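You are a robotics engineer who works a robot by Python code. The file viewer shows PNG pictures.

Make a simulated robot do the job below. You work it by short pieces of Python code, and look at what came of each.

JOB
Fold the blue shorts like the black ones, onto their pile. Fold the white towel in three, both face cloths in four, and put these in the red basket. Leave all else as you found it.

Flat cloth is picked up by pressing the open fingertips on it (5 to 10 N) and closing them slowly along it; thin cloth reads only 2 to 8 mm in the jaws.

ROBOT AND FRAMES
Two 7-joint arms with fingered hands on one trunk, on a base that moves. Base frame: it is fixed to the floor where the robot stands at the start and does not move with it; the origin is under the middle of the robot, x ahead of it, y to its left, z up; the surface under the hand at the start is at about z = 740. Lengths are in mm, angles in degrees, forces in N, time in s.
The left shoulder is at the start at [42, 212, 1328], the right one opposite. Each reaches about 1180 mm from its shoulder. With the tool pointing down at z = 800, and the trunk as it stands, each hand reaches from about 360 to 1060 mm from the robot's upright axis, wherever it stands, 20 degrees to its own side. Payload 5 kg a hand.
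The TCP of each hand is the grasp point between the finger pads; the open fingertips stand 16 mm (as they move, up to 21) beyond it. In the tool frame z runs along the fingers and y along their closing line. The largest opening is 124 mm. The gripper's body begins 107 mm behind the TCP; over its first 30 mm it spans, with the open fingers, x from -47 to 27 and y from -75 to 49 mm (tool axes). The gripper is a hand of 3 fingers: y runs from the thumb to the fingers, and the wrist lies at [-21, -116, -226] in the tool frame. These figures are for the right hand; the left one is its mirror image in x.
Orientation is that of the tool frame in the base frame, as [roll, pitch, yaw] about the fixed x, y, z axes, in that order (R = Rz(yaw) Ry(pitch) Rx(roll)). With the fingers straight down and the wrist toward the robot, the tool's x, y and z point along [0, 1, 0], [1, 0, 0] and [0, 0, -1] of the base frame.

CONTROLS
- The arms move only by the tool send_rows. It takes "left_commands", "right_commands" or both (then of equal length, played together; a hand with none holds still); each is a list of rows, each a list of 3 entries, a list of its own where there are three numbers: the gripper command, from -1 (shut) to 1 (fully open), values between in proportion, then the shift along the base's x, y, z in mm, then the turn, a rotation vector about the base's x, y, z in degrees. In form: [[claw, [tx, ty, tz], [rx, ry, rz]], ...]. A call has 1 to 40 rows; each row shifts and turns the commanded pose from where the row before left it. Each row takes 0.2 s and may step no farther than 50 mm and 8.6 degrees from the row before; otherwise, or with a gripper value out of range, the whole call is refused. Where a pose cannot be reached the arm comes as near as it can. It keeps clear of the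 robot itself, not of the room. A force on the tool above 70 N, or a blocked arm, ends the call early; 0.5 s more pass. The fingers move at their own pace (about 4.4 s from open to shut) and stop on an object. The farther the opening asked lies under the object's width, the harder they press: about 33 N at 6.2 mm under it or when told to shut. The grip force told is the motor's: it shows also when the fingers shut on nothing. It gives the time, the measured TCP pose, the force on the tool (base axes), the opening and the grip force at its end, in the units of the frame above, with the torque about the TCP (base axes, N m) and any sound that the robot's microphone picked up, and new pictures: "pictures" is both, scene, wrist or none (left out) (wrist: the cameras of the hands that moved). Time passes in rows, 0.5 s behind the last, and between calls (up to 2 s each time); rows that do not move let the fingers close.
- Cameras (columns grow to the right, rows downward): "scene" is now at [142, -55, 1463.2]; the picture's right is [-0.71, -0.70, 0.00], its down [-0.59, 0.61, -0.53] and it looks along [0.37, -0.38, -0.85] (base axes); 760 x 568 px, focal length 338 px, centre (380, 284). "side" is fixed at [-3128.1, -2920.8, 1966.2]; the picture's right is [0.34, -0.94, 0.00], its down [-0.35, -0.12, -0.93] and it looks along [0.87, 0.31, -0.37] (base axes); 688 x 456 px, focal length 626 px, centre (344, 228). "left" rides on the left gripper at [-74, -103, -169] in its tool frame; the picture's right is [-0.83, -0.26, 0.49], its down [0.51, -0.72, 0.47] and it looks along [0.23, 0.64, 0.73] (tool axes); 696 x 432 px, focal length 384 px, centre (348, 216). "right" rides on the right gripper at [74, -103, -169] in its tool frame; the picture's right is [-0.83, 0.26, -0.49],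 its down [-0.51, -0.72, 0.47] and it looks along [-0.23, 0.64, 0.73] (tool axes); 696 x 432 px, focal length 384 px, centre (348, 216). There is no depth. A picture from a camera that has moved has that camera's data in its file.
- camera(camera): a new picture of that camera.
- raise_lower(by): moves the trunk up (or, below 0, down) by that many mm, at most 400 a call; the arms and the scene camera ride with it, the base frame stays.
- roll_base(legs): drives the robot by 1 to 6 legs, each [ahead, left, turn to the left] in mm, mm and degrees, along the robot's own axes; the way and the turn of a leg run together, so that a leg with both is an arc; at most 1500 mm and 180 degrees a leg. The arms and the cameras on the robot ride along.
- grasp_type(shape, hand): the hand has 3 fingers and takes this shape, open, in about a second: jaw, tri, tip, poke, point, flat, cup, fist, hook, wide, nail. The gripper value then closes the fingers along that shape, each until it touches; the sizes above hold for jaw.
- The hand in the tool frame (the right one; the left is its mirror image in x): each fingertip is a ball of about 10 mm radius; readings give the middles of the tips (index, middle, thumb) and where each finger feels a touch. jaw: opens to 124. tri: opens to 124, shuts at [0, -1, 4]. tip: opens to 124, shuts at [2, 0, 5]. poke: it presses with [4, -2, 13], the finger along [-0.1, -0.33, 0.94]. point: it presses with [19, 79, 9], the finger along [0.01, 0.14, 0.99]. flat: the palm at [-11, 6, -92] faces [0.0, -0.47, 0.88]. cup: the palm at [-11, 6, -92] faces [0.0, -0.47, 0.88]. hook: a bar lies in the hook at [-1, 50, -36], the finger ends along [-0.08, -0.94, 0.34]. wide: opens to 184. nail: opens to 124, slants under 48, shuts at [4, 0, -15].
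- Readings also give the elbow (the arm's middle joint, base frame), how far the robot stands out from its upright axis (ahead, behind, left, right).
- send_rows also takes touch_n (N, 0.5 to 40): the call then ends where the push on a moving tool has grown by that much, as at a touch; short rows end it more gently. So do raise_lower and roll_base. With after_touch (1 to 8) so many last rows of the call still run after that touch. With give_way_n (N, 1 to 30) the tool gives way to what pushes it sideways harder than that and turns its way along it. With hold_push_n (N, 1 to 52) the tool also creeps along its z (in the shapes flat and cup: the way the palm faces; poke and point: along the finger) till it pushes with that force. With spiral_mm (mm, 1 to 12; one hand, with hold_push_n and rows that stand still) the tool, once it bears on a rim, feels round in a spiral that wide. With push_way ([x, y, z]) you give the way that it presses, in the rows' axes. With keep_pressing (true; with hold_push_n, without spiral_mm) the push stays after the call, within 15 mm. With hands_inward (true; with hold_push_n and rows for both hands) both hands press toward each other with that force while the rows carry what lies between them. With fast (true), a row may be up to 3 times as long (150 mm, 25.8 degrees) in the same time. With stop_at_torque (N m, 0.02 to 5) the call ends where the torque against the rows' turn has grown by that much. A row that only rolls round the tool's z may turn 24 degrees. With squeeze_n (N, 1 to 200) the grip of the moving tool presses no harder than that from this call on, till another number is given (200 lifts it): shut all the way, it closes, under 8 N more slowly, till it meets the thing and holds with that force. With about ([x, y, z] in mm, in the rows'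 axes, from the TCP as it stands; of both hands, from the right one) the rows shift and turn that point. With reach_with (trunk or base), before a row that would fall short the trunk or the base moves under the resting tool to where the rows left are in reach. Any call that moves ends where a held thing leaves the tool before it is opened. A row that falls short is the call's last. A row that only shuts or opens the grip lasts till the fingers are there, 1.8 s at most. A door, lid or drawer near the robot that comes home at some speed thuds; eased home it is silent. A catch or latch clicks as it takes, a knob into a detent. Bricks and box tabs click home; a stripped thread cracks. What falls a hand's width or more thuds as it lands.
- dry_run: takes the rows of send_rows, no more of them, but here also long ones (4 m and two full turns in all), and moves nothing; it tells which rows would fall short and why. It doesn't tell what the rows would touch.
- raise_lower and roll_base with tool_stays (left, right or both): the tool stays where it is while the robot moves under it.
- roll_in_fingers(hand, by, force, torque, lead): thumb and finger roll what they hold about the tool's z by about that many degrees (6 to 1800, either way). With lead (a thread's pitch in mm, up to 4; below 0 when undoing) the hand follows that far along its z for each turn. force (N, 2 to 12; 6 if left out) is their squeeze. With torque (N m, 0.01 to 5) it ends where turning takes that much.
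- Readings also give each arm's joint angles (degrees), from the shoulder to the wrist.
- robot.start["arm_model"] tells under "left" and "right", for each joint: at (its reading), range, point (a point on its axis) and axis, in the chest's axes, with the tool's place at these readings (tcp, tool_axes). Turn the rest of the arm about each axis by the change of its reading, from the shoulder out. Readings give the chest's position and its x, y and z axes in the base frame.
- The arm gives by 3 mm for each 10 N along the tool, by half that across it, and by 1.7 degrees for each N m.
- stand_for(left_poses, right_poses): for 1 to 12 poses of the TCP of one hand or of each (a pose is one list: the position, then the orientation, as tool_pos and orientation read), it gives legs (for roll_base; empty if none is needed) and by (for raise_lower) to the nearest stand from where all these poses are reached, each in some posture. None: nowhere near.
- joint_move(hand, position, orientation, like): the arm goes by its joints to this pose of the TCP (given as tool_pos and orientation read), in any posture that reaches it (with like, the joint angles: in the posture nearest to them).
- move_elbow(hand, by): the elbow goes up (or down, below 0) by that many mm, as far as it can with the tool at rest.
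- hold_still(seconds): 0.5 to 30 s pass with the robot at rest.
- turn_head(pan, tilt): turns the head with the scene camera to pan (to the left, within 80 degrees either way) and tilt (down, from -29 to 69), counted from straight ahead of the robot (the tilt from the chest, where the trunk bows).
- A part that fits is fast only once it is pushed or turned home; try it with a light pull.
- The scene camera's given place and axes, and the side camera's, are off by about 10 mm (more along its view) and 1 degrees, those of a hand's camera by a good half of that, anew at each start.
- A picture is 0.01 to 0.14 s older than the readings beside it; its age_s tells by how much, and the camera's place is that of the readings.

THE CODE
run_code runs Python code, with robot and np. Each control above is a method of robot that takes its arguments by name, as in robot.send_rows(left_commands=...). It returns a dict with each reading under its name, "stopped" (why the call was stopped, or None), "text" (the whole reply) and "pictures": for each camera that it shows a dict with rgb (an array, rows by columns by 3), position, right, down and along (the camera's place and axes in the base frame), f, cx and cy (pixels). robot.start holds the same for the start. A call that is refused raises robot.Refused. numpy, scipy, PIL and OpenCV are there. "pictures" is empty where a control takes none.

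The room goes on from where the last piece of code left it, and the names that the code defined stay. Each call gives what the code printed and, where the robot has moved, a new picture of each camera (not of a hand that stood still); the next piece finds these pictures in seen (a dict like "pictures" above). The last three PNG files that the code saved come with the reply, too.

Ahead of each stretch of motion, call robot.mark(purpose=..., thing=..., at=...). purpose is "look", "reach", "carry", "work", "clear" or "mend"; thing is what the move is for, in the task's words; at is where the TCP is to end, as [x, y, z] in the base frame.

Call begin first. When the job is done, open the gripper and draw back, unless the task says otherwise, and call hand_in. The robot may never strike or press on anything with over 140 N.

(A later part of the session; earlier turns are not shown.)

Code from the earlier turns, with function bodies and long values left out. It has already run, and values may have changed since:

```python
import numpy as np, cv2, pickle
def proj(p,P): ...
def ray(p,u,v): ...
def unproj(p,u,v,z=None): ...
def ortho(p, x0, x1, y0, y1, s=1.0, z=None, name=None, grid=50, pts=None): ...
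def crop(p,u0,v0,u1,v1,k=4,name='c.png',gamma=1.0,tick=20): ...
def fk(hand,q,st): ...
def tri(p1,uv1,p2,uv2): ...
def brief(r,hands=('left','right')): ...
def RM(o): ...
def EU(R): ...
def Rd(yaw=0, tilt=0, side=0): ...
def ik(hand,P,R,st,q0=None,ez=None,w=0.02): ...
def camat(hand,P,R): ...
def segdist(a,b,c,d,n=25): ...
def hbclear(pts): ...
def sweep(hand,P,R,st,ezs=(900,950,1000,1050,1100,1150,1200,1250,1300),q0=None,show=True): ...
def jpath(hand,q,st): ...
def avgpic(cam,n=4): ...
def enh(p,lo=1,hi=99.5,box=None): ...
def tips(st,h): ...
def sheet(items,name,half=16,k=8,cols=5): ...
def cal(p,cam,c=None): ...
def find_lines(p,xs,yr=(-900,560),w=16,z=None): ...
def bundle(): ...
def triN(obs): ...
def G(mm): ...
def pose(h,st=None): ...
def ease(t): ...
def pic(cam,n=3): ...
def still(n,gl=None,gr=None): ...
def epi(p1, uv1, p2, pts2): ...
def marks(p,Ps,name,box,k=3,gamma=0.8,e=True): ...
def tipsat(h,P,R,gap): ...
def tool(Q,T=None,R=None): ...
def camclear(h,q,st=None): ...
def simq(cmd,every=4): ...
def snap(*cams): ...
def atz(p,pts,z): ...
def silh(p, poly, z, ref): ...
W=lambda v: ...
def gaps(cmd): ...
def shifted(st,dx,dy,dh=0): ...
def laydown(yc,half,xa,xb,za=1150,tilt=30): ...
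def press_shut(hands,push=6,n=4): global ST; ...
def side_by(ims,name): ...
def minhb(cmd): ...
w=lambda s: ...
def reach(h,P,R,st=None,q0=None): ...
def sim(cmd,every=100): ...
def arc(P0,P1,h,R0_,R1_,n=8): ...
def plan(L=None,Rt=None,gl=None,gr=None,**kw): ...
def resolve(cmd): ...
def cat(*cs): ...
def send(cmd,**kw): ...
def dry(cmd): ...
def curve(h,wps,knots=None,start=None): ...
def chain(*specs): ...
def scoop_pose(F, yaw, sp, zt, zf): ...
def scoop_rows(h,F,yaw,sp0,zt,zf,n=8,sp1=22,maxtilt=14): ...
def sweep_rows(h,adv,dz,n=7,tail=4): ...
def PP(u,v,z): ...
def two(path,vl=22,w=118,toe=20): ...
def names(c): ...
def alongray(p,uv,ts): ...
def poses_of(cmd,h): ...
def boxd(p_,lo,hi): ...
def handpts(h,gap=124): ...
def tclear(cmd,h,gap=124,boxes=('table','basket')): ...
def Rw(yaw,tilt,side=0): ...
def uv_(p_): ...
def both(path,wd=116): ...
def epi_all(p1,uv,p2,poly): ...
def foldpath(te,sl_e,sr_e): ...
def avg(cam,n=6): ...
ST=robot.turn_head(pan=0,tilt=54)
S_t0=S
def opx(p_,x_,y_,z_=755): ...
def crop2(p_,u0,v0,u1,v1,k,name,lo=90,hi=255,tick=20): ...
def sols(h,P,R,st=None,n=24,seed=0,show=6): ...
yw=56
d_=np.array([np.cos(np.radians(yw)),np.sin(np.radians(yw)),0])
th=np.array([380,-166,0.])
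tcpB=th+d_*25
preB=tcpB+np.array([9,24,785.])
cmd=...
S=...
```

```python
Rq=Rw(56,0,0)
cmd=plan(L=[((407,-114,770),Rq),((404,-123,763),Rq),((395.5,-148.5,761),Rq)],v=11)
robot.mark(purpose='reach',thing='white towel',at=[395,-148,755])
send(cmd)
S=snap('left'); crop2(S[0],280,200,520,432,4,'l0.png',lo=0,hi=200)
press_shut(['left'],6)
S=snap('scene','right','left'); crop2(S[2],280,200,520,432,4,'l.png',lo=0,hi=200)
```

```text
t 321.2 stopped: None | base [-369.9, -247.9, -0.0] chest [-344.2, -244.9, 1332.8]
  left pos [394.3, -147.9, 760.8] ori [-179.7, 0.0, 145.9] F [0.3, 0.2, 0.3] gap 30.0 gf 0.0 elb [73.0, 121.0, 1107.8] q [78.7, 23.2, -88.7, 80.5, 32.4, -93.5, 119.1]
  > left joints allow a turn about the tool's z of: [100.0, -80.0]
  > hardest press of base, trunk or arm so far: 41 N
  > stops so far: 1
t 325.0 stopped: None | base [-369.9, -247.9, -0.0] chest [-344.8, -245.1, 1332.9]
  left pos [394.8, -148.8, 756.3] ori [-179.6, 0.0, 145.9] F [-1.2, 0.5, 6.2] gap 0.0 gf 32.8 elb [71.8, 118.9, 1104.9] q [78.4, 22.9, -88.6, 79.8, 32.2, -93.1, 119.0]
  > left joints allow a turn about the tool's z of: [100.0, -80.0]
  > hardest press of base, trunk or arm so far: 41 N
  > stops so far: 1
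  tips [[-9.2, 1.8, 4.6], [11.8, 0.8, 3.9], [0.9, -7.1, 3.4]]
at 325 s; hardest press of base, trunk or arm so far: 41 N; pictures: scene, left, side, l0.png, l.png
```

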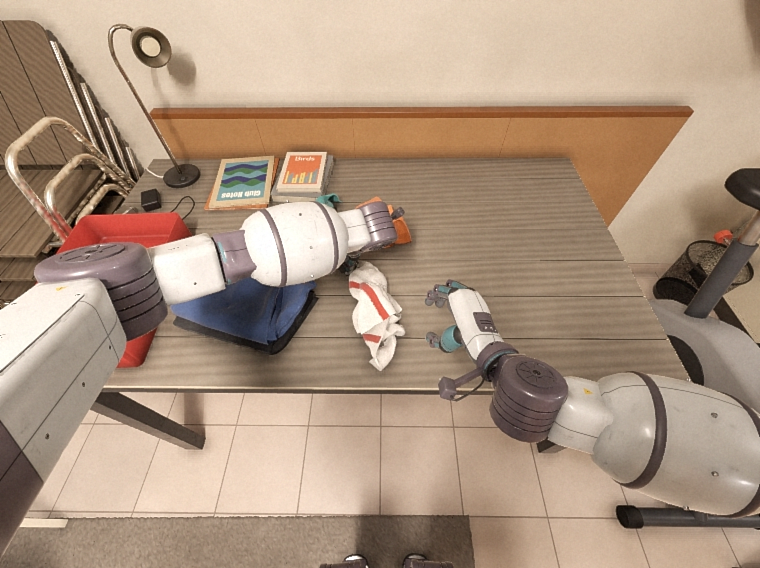

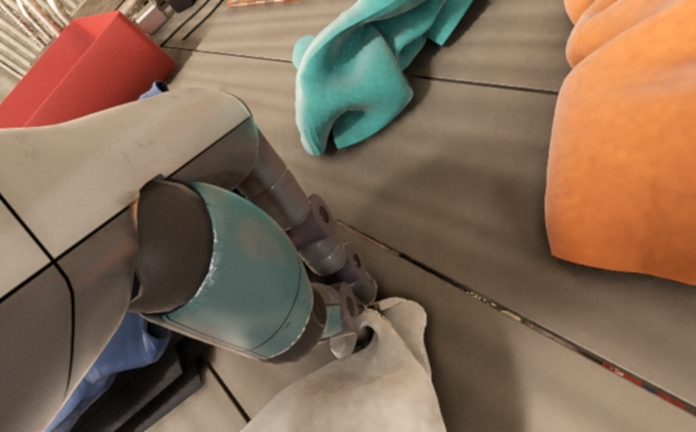

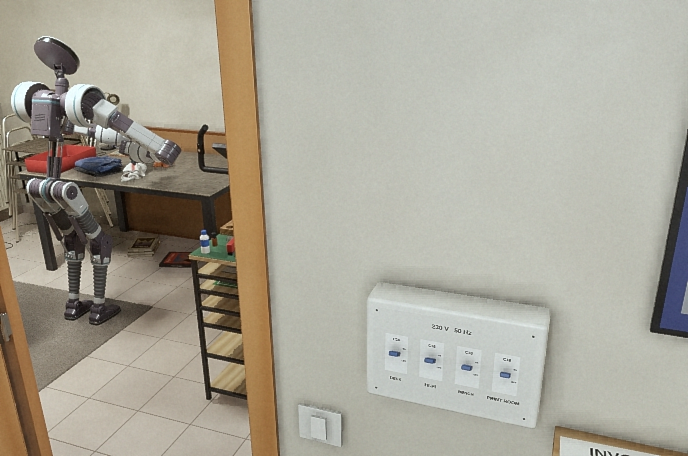

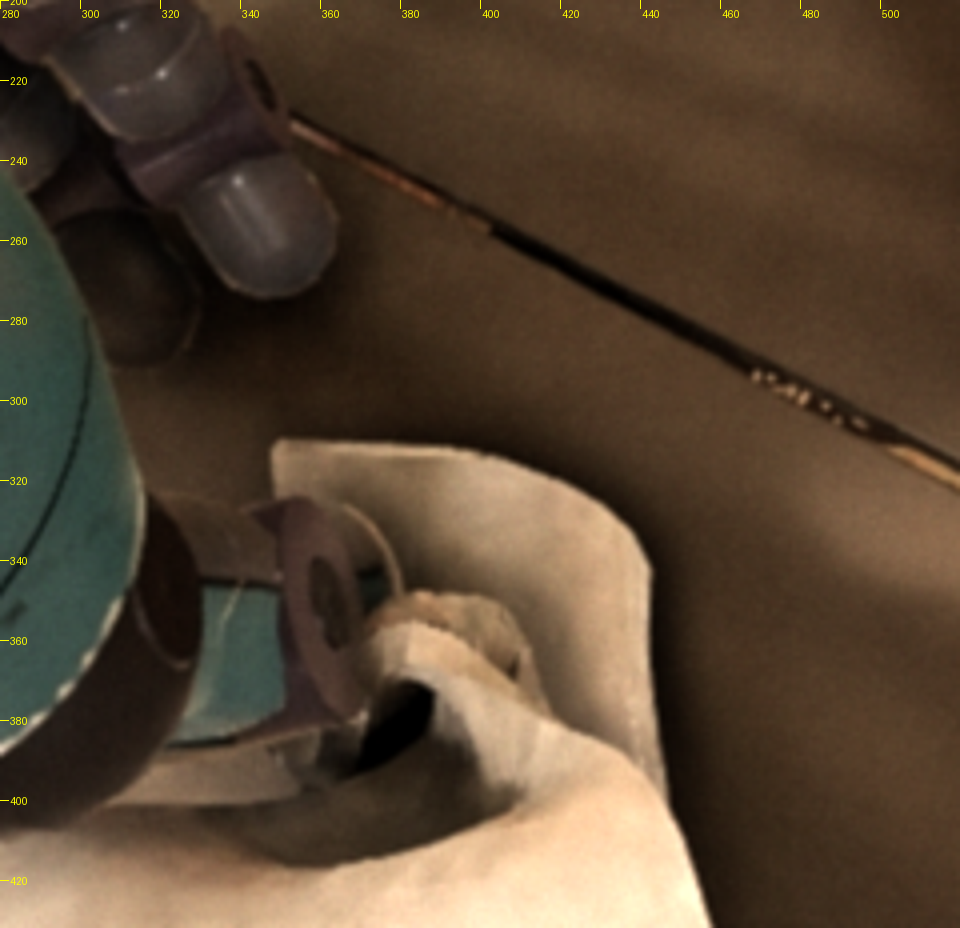

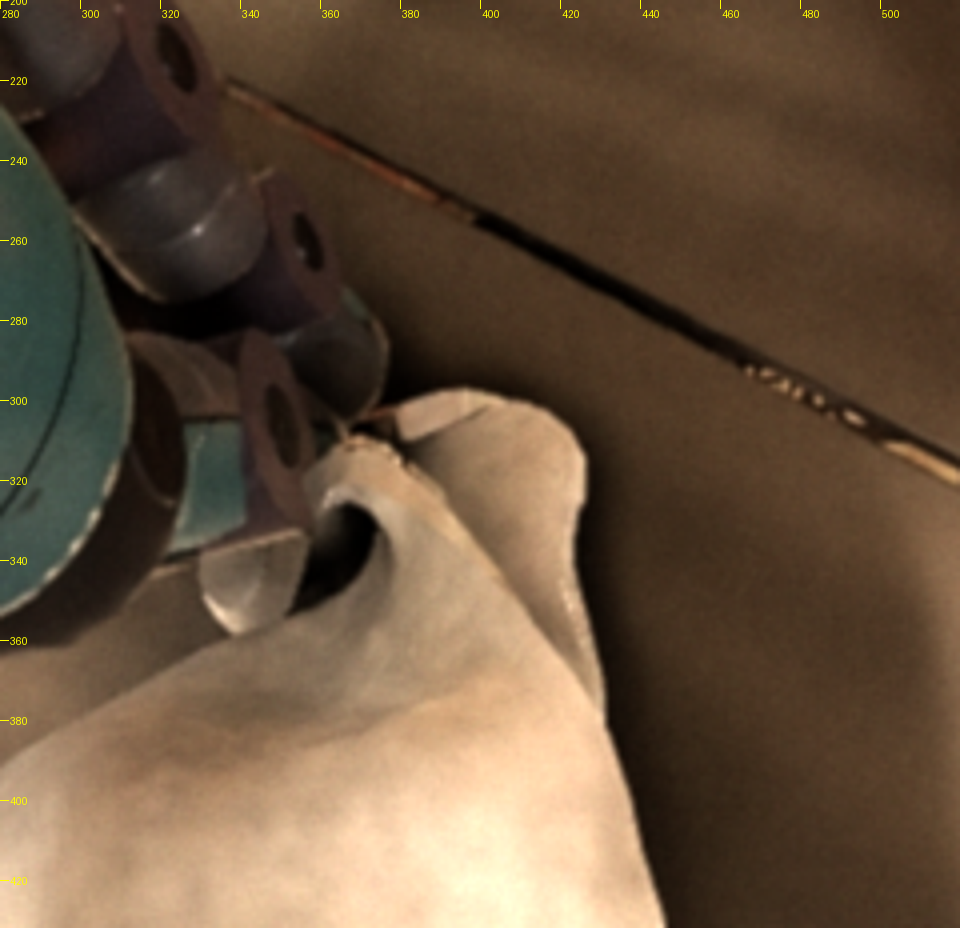

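```python
pA,rA=pose('left')
cmd=plan(L=[(pA+[-8,-4,60],Rw(48,0,0))],v=16)
robot.mark(purpose='work',thing='white towel',at=[float(x) for x in pA+[-8,-4,60]])
send(cmd)
S=snap('scene','right','left'); crop2(S[1],100,100,320,340,4,'r.png',lo=0,hi=255)
```

```text
t 326.7 stopped: None | base [-369.9, -247.9, -0.0] chest [-343.9, -245.0, 1332.3]
  left pos [386.8, -151.5, 813.4] ori [179.8, 0.1, 138.5] F [-0.1, 0.0, -0.3] gap 0.0 gf 3.0 elb [75.0, 148.8, 1133.2] q [81.8, 26.7, -88.6, 88.8, 32.8, -94.6, 114.3]
  > left joints allow a turn about the tool's z of: [90.0, -80.0]
  > hardest press of base, trunk or arm so far: 41 N
  > stops so far: 1
at 327 s; hardest press of base, trunk or arm so far: 41 N; pictures: scene, left, side, r.png
```

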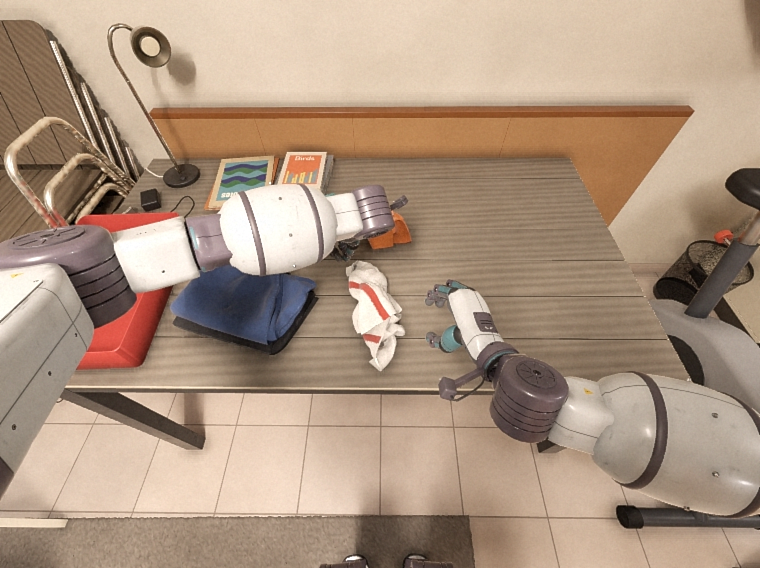

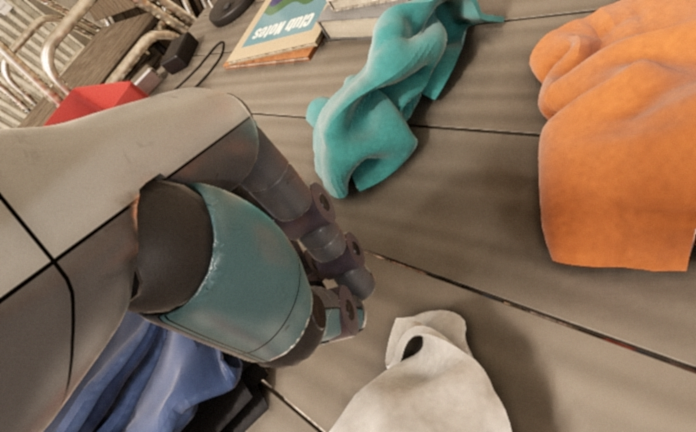

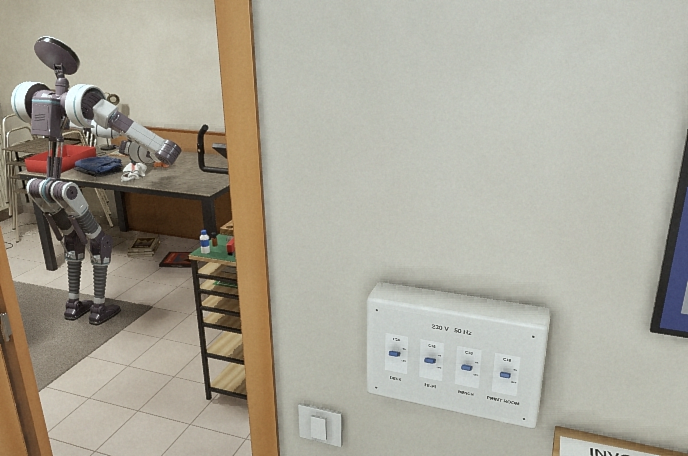

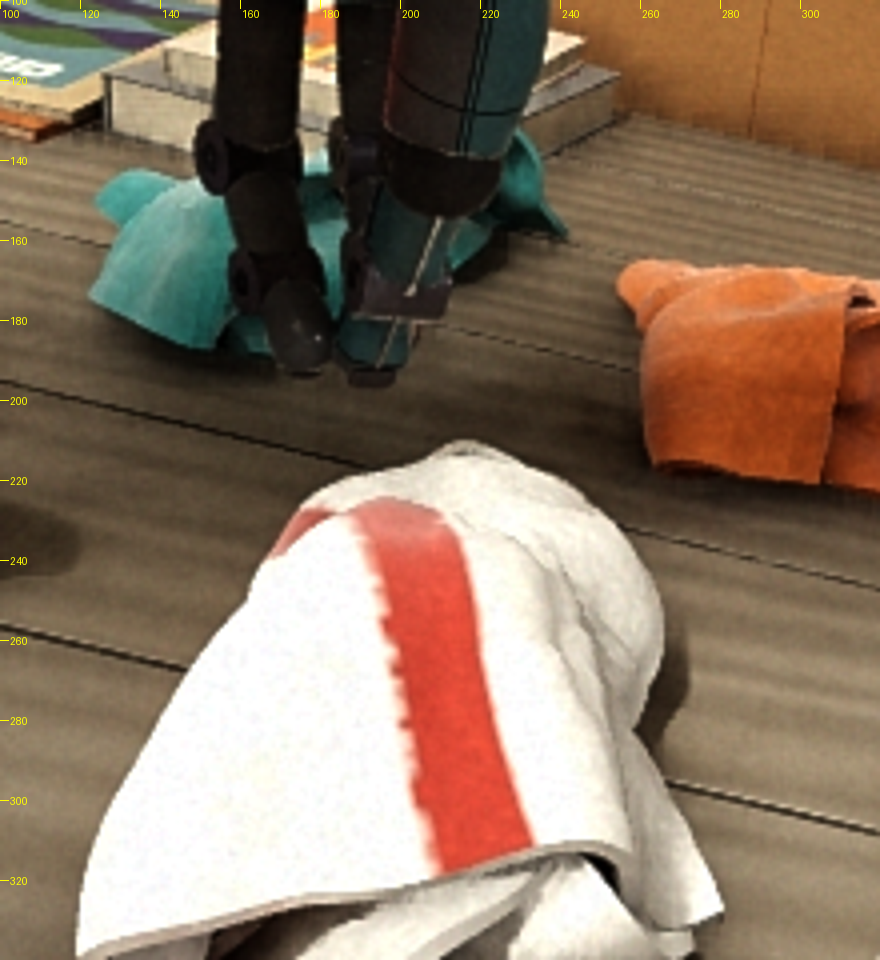

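```python
ll=pic('left',8); crop2(ll,330,280,520,432,5,'l.png',lo=0,hi=200,tick=10)
ss=pic('scene',8); crop2(ss,330,245,420,380,7,'c.png',lo=40,tick=10)
print([np.round(unproj(ll,u_,v_,z_),1).tolist() for u_,v_,z_ in [(396,318,745),(441,310,748),(465,325,745),(386,365,750),(412,347,770),(470,355,745)]])
```

```text
[[394.5, -149.6, 745.0], [410.1, -177.7, 748.0], [407.4, -194.0, 745.0], [364.9, -159.3, 750.0], [380.8, -179.6, 770.0], [392.2, -203.1, 745.0]]
at 327 s; hardest press of base, trunk or arm so far: 41 N; pictures: l.png, c.png
```

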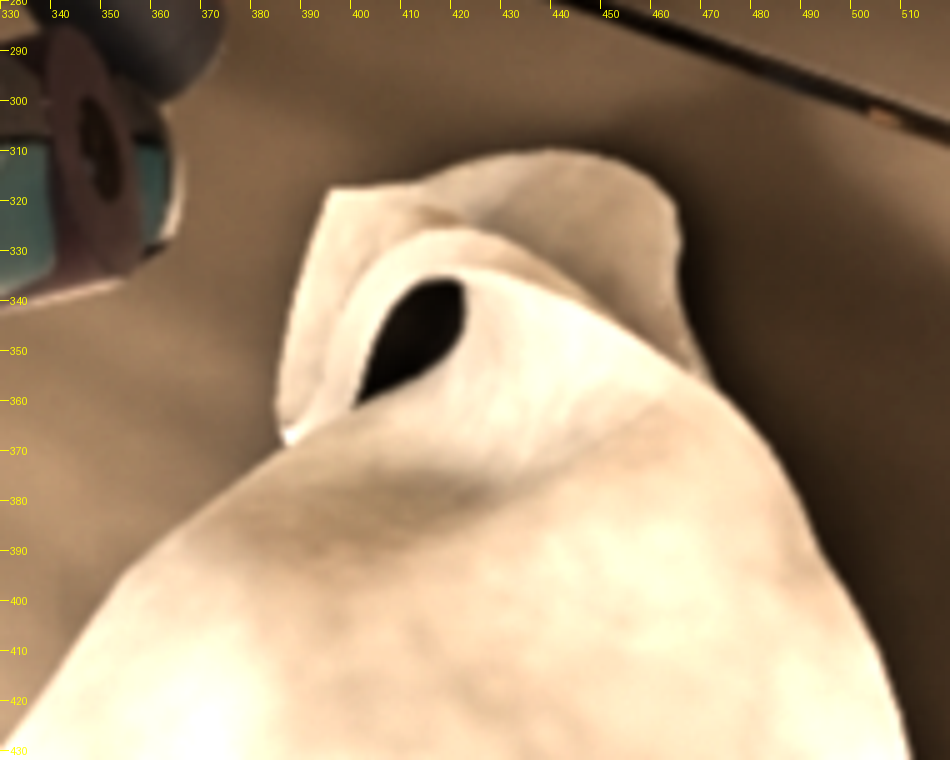

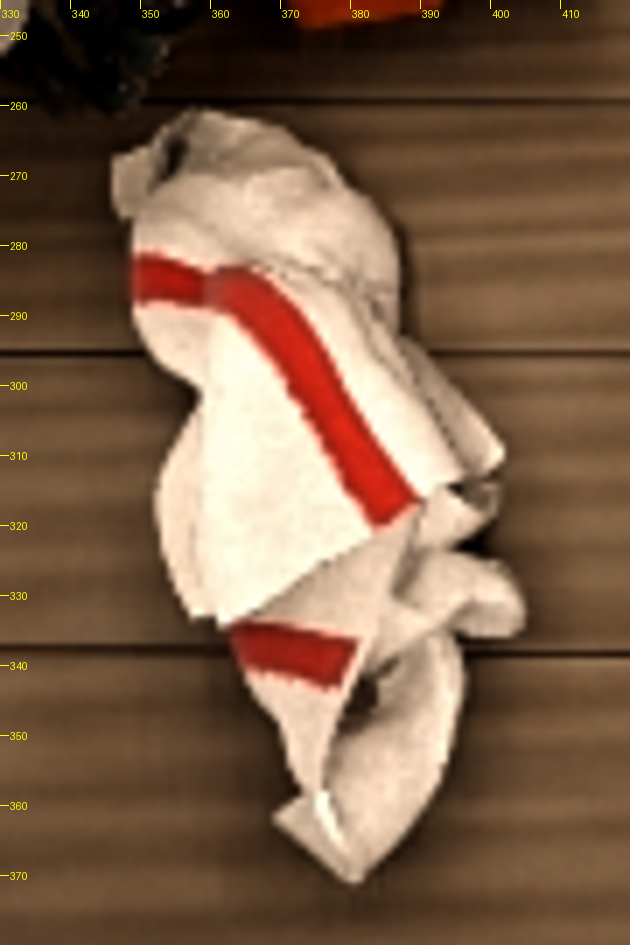

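```python
Rq=Rw(56,0,0); d_=np.array([np.cos(np.radians(56)),np.sin(np.radians(56)),0])
gap_=40; th=np.array([387.5,-157.5,0]); t0=th+d_*(gap_/2+10)
cmd=plan(L=[(t0+[3,7,790],Rq),(t0+[0,0,760],Rq)],gl=G(gap_),v=10,tail=2)
print(len(cmd['left_commands']))
robot.mark(purpose='mend',thing='white towel',at=[float(t0[0]+20),float(t0[1]+45),756])
send(cmd)
dv=np.array([np.cos(np.radians(68)),np.sin(np.radians(68)),0])
rows=[[G(gap_),[0,0,0],[0,0,0]]]*3+[[G(gap_),list(dv*s_),[0,0,0]] for s_ in (3,6,8,8,8,8,6,3)]
ST=robot.send_rows(left_commands=rows,hold_push_n=4); brief(ST,['left'])
S=snap('scene','right','left'); crop2(S[2],280,200,520,432,4,'l.png',lo=0,hi=200)
```

```text
13
t 329.8 stopped: None | base [-369.9, -247.9, -0.0] chest [-344.4, -244.9, 1332.7]
  left pos [403.7, -132.5, 759.7] ori [-179.8, -0.3, 145.8] F [0.0, 0.1, 0.0] gap 38.9 gf 0.1 elb [71.0, 127.3, 1108.0] q [78.5, 23.9, -88.0, 79.3, 32.2, -92.5, 117.4]
  > left joints allow a turn about the tool's z of: [100.0, -90.0]
  > hardest press of base, trunk or arm so far: 41 N
  > stops so far: 1
t 332.4 stopped: None | base [-369.9, -247.9, -0.0] chest [-344.7, -244.9, 1332.7]
  left pos [422.0, -87.5, 756.5] ori [-179.5, -0.2, 145.8] F [-0.5, -0.9, 3.0] gap 38.9 gf 0.1 elb [61.9, 148.9, 1111.0] q [78.2, 26.7, -86.6, 77.6, 32.0, -89.0, 114.0]
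  > left joints allow a turn about the tool's z of: [90.0, -100.0]
  > hardest press of base, trunk or arm so far: 41 N
  > stops so far: 1
at 332 s; hardest press of base, trunk or arm so far: 41 N; pictures: scene, left, side, l.png
```

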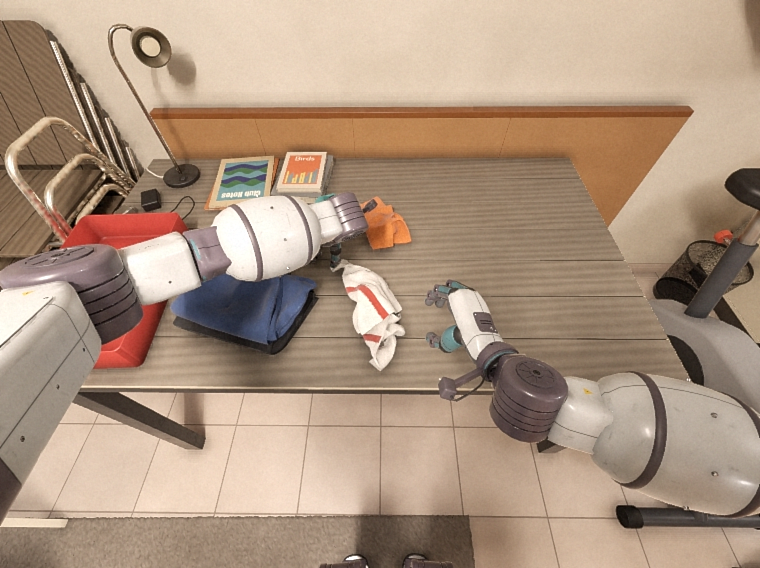

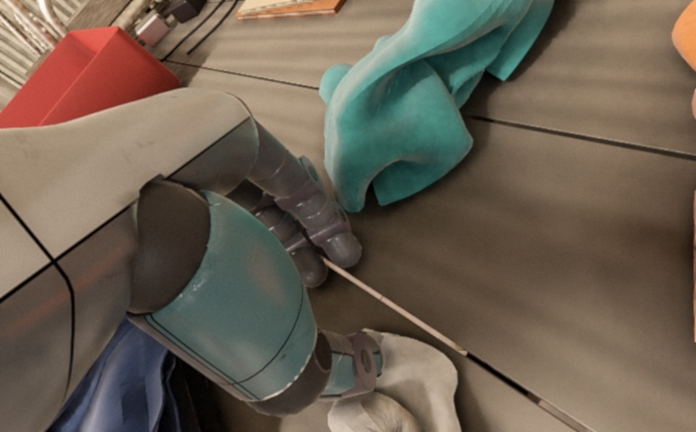

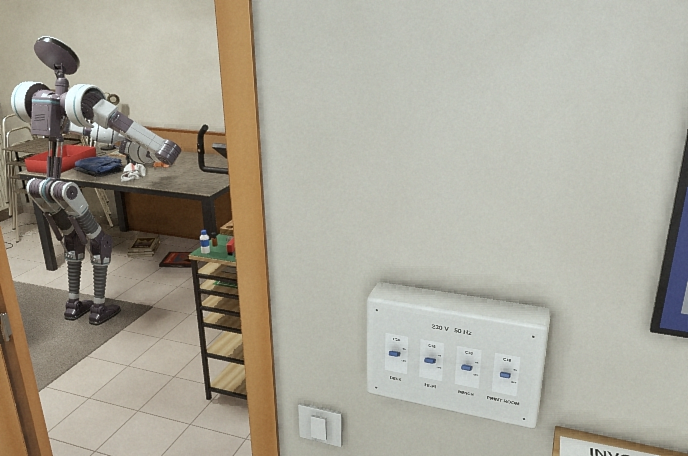

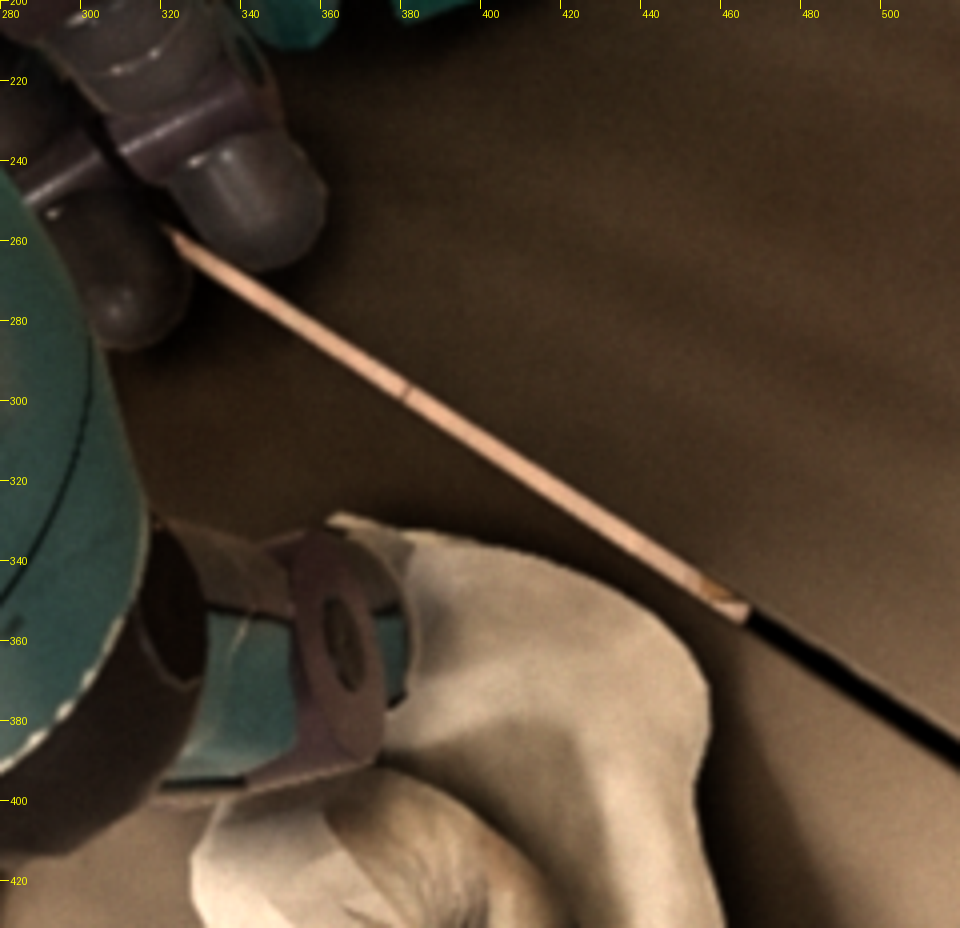

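```python
pA,rA=pose('left')
cmd=plan(L=[(pA+[0,4,38],rA)],v=14)
robot.mark(purpose='mend',thing='white towel',at=[float(x) for x in pA+[0,4,38]])
send(cmd)
ll=pic('left',8); crop2(ll,320,290,510,432,5,'l.png',lo=0,hi=200,tick=10)
ss=pic('scene',8); crop2(ss,320,245,420,380,7,'c.png',lo=40,tick=10)
```

```text
t 333.6 stopped: None | base [-369.9, -247.8, -0.0] chest [-344.4, -244.8, 1332.7]
  left pos [422.7, -82.0, 792.6] ori [-179.8, -0.2, 145.8] F [0.2, 0.0, -0.2] gap 38.5 gf 0.1 elb [63.1, 162.8, 1124.0] q [79.6, 28.4, -85.0, 81.1, 32.6, -92.1, 112.9]
  > left joints allow a turn about the tool's z of: [90.0, -90.0]
  > hardest press of base, trunk or arm so far: 41 N
  > stops so far: 1
at 334 s; hardest press of base, trunk or arm so far: 41 N; pictures: scene, left, side, l.png, c.png
```

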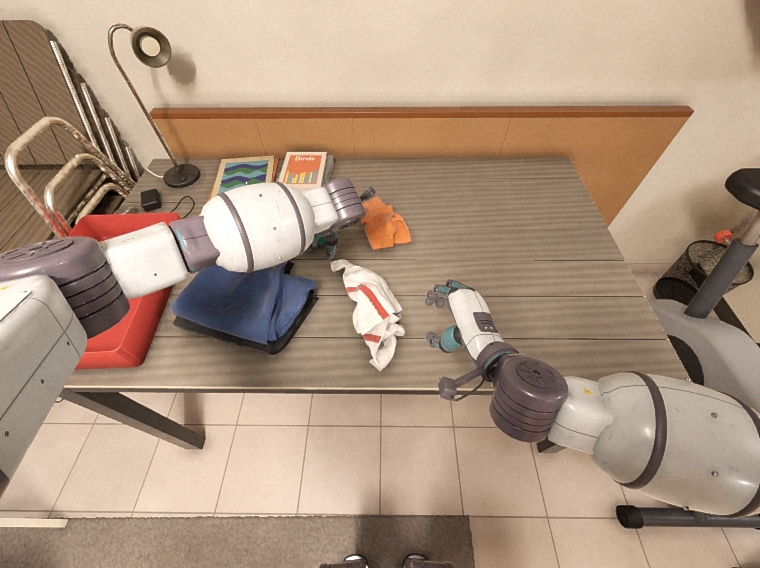

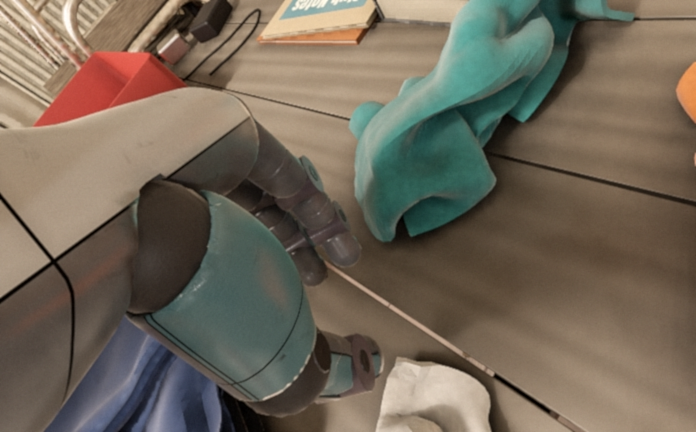

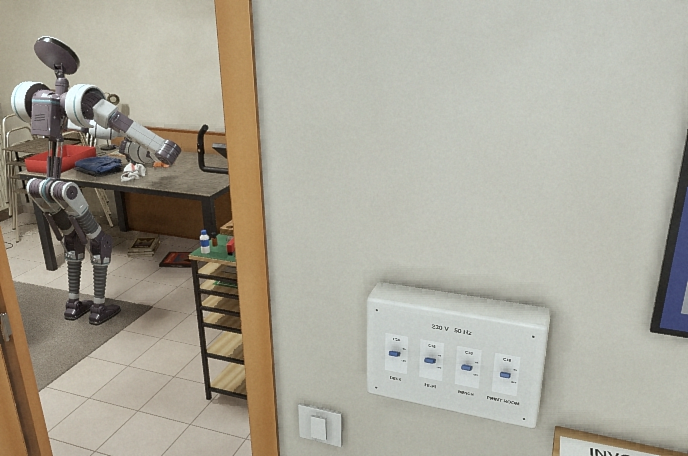

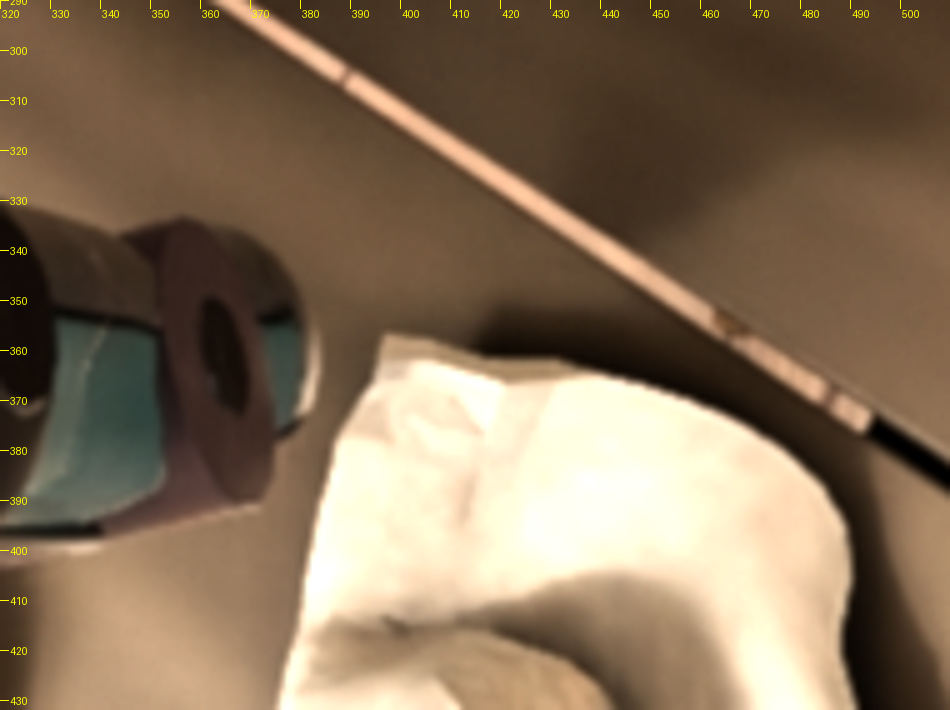

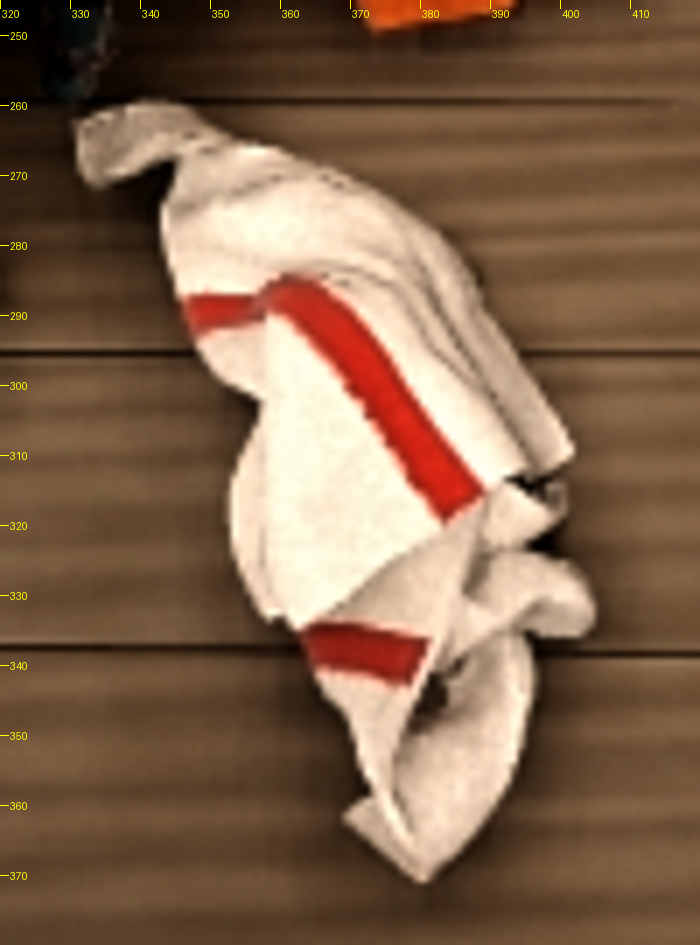

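```python
print('corner',triN([(ll,(397,357)),(ss,(330.7,262))]))
poly=[(331,262),(335,260),(341,259.3),(346,260.5),(350,263.5),(354,265.5)]
for uv in [(420,361),(445,366),(470,376),(487,393),(489,420)]:
    print(uv,[(np.round(b[2]).tolist(),np.round(b[3]).tolist()) for b in epi_all(ll,uv,ss,poly)])
poly=[(331,263),(331.3,269),(334,271.5),(339,270),(345,267.5)]
for uv in [(387,380),(380,410),(376,430)]:
    print(uv,[(np.round(b[2]).tolist(),np.round(b[3]).tolist()) for b in epi_all(ll,uv,ss,poly)])
for z_ in (745,760): print(z_,[np.round(unproj(ll,u_,v_,z_)[:2]).tolist() for u_,v_ in [(397,357),(445,366),(487,393),(380,410),(410,417),(440,428)]],[np.round(unproj(ss,u_,v_,z_)[:2]).tolist() for u_,v_ in [(330.7,262),(334,271.5),(345,267.5),(343,259.5)]])
```

```text
corner (array([ 411.4, -106.6,  752.8]), [[-1.4, -1.6], [0.4, 0.2]])
(420, 361) [([417.0, -122.0, 756.0], [337.0, 260.0])]
(445, 366) [([422.0, -133.0, 752.0], [341.0, 259.0])]
(470, 376) [([425.0, -144.0, 744.0], [345.0, 260.0])]
(487, 393) []
(489, 420) [([412.0, -161.0, 743.0], [351.0, 264.0])]
(387, 380) [([397.0, -108.0, 748.0], [331.0, 267.0])]
(380, 410) [([383.0, -114.0, 751.0], [333.0, 271.0])]
(376, 430) [([375.0, -121.0, 758.0], [335.0, 271.0])]
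745 [[411.0, -104.0], [422.0, -131.0], [422.0, -155.0], [382.0, -111.0], [389.0, -128.0], [395.0, -144.0]] [[419.0, -104.0], [385.0, -116.0], [398.0, -145.0], [427.0, -138.0]]
760 [[412.0, -111.0], [422.0, -136.0], [422.0, -159.0], [385.0, -118.0], [392.0, -133.0], [397.0, -148.0]] [[406.0, -107.0], [373.0, -118.0], [386.0, -147.0], [414.0, -140.0]]
at 334 s; hardest press of base, trunk or arm so far: 41 N; pictures: none, as the robot has not moved
```

```python
yw=72; Rq=Rw(yw,0,0); d_=np.array([np.cos(np.radians(yw)),np.sin(np.radians(yw)),0])
gap_=42; th=np.array([399.5,-150.5,0]); t0=th+d_*(gap_/2+10)
cmd=plan(L=[(t0+[3,8,795],Rw(68)),(t0+[0,0,778],Rq),(t0+[0,0,759],Rq)],gl=G(gap_),v=14)
if sim(cmd,20):
    robot.mark(purpose='reach',thing='white towel',at=[float(t0[0]),float(t0[1]),756])
    send(cmd)
    S=snap('left'); crop2(S[0],280,200,520,432,4,'l0.png',lo=0,hi=255)
    press_shut(['left'],7)
    S=snap('scene','right','left'); crop2(S[2],280,200,520,432,4,'l.png',lo=0,hi=255)
```

```text
Traceback (most recent call last):
  File "code144", line 3, in <module>
    cmd=plan(L=[(t0+[3,8,795],Rw(68)),(t0+[0,0,778],Rq),(t0+[0,0,759],Rq)],gl=G(gap_),v=14)
                              ~~^^^^
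TypeError: Rw() missing 1 required positional argument: 'tilt'
at 334 s; hardest press of base, trunk or arm so far: 41 N; pictures: none, as the robot has not moved
```

```python
cmd=plan(L=[(t0+[3,8,795],Rw(68,0)),(t0+[0,0,778],Rq),(t0+[0,0,759],Rq)],gl=G(gap_),v=14)
if sim(cmd,20):
    robot.mark(purpose='reach',thing='white towel',at=[float(t0[0]),float(t0[1]),756])
    send(cmd)
    S=snap('left'); crop2(S[0],280,200,520,432,4,'l0.png',lo=0,hi=255)
    press_shut(['left'],7)
    S=snap('scene','right','left'); crop2(S[2],280,200,520,432,4,'l.png',lo=0,hi=255)
```

```text
left 9 [ 409. -121.  759.] [  77.   20.  -83.   73.   33. -100.  126.] elb [  72.  100. 1093.]
  rows 10 {'err': 0, 'hb': 195, 'arms': 164, 'cam': 59, 'low': 189}
t 336.0 stopped: None | base [-370.0, -247.9, -0.0] chest [-344.5, -245.1, 1332.2]
  left pos [408.9, -121.1, 760.5] ori [179.8, -0.2, 161.6] F [-0.2, 0.2, 2.6] gap 41.1 gf 0.1 elb [74.1, 100.9, 1096.3] q [77.2, 20.5, -83.6, 73.0, 34.0, -99.9, 126.0]
  > left joints allow a turn about the tool's z of: [110.0, -70.0]
  > hardest press of base, trunk or arm so far: 41 N
  > stops so far: 1
t 339.3 stopped: None | base [-369.9, -247.8, -0.0] chest [-344.7, -245.1, 1332.2]
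  left pos [409.4, -121.8, 757.2] ori [179.8, -0.2, 161.6] F [0.2, -0.9, 5.7] gap 0.0 gf 33.0 elb [74.0, 99.1, 1094.9] q [77.0, 20.3, -83.6, 72.5, 33.7, -99.6, 126.0]
  > left joints allow a turn about the tool's z of: [110.0, -80.0]
  > hardest press of base, trunk or arm so far: 41 N
  > stops so far: 1
  tips [[-8.1, 0.7, 4.2], [16.0, -3.6, 2.8], [2.0, -7.9, 2.0]]
at 339 s; hardest press of base, trunk or arm so far: 41 N; pictures: scene, left, side, l0.png, l.png
```

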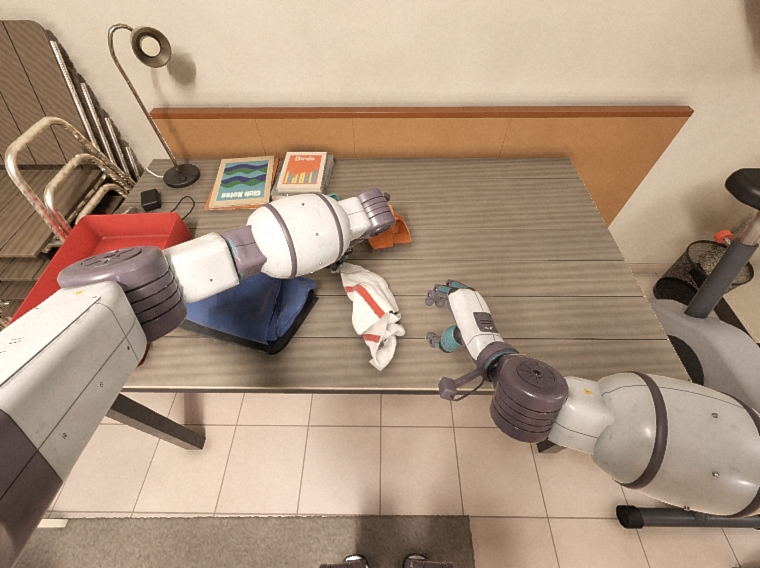

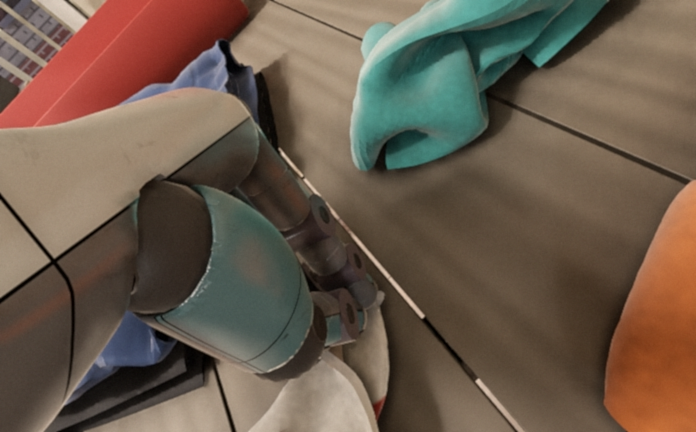

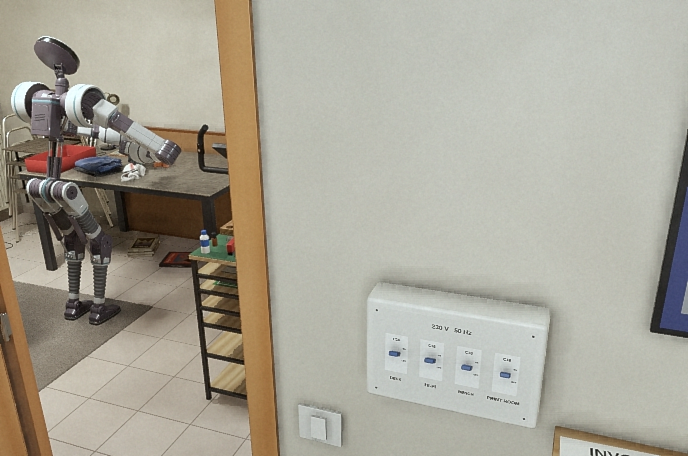

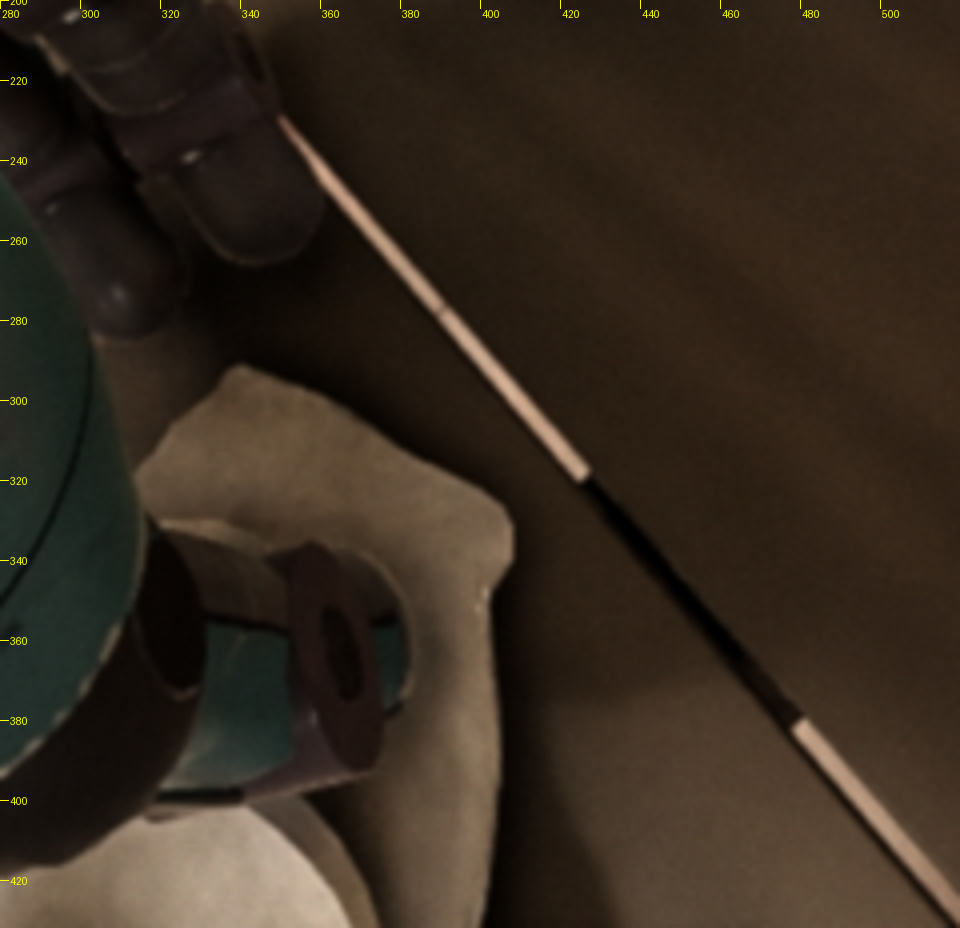

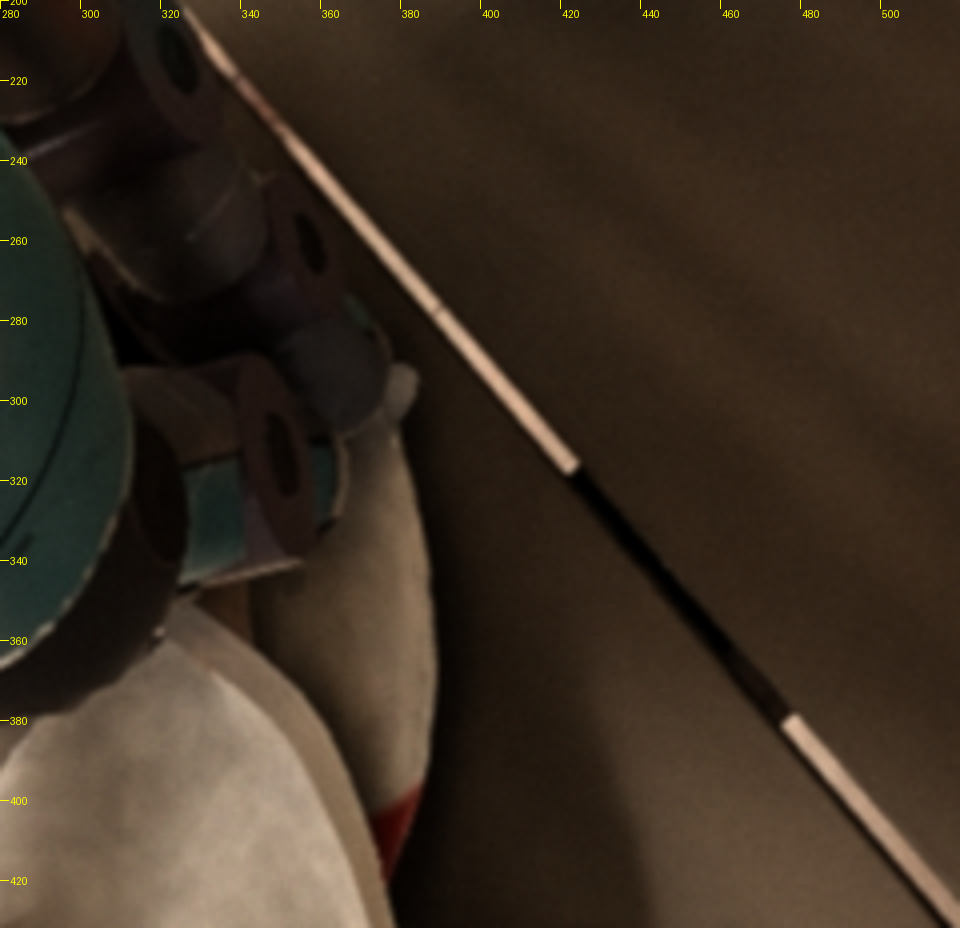

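```python
pA,rA=pose('left')
g1=pA+[-25,-15,110]
cmd=plan(L=[(pA+[-3,-2,35],Rw(66,0,0)),(g1,Rw(30,0,-4))],v=24)
if sim(cmd,20):
    robot.mark(purpose='work',thing='white towel',at=[float(x) for x in g1])
    send(cmd)
    S=snap('scene','right','left'); crop2(S[1],100,60,340,380,3,'r.png',lo=0,hi=255)
```

```text
left 9 [ 384. -137.  867.] [ 84.  36. -87. 100.  32. -83. 101.] elb [  50.  217. 1163.]
  rows 10 {'err': 0, 'hb': 195, 'arms': 164, 'cam': 42, 'low': 194}
t 341.6 stopped: None | base [-369.9, -247.9, -0.0] chest [-344.0, -244.7, 1332.1]
  left pos [383.8, -136.2, 865.0] ori [179.9, 4.1, 120.4] F [-0.1, 0.0, -0.2] gap 0.0 gf 32.8 elb [49.0, 217.0, 1159.9] q [83.4, 35.8, -86.9, 99.7, 31.1, -83.9, 101.2]
  > left joints allow a turn about the tool's z of: [80.0, -90.0]
  > hardest press of base, trunk or arm so far: 41 N
  > stops so far: 1
at 342 s; hardest press of base, trunk or arm so far: 41 N; pictures: scene, left, side, r.png
```

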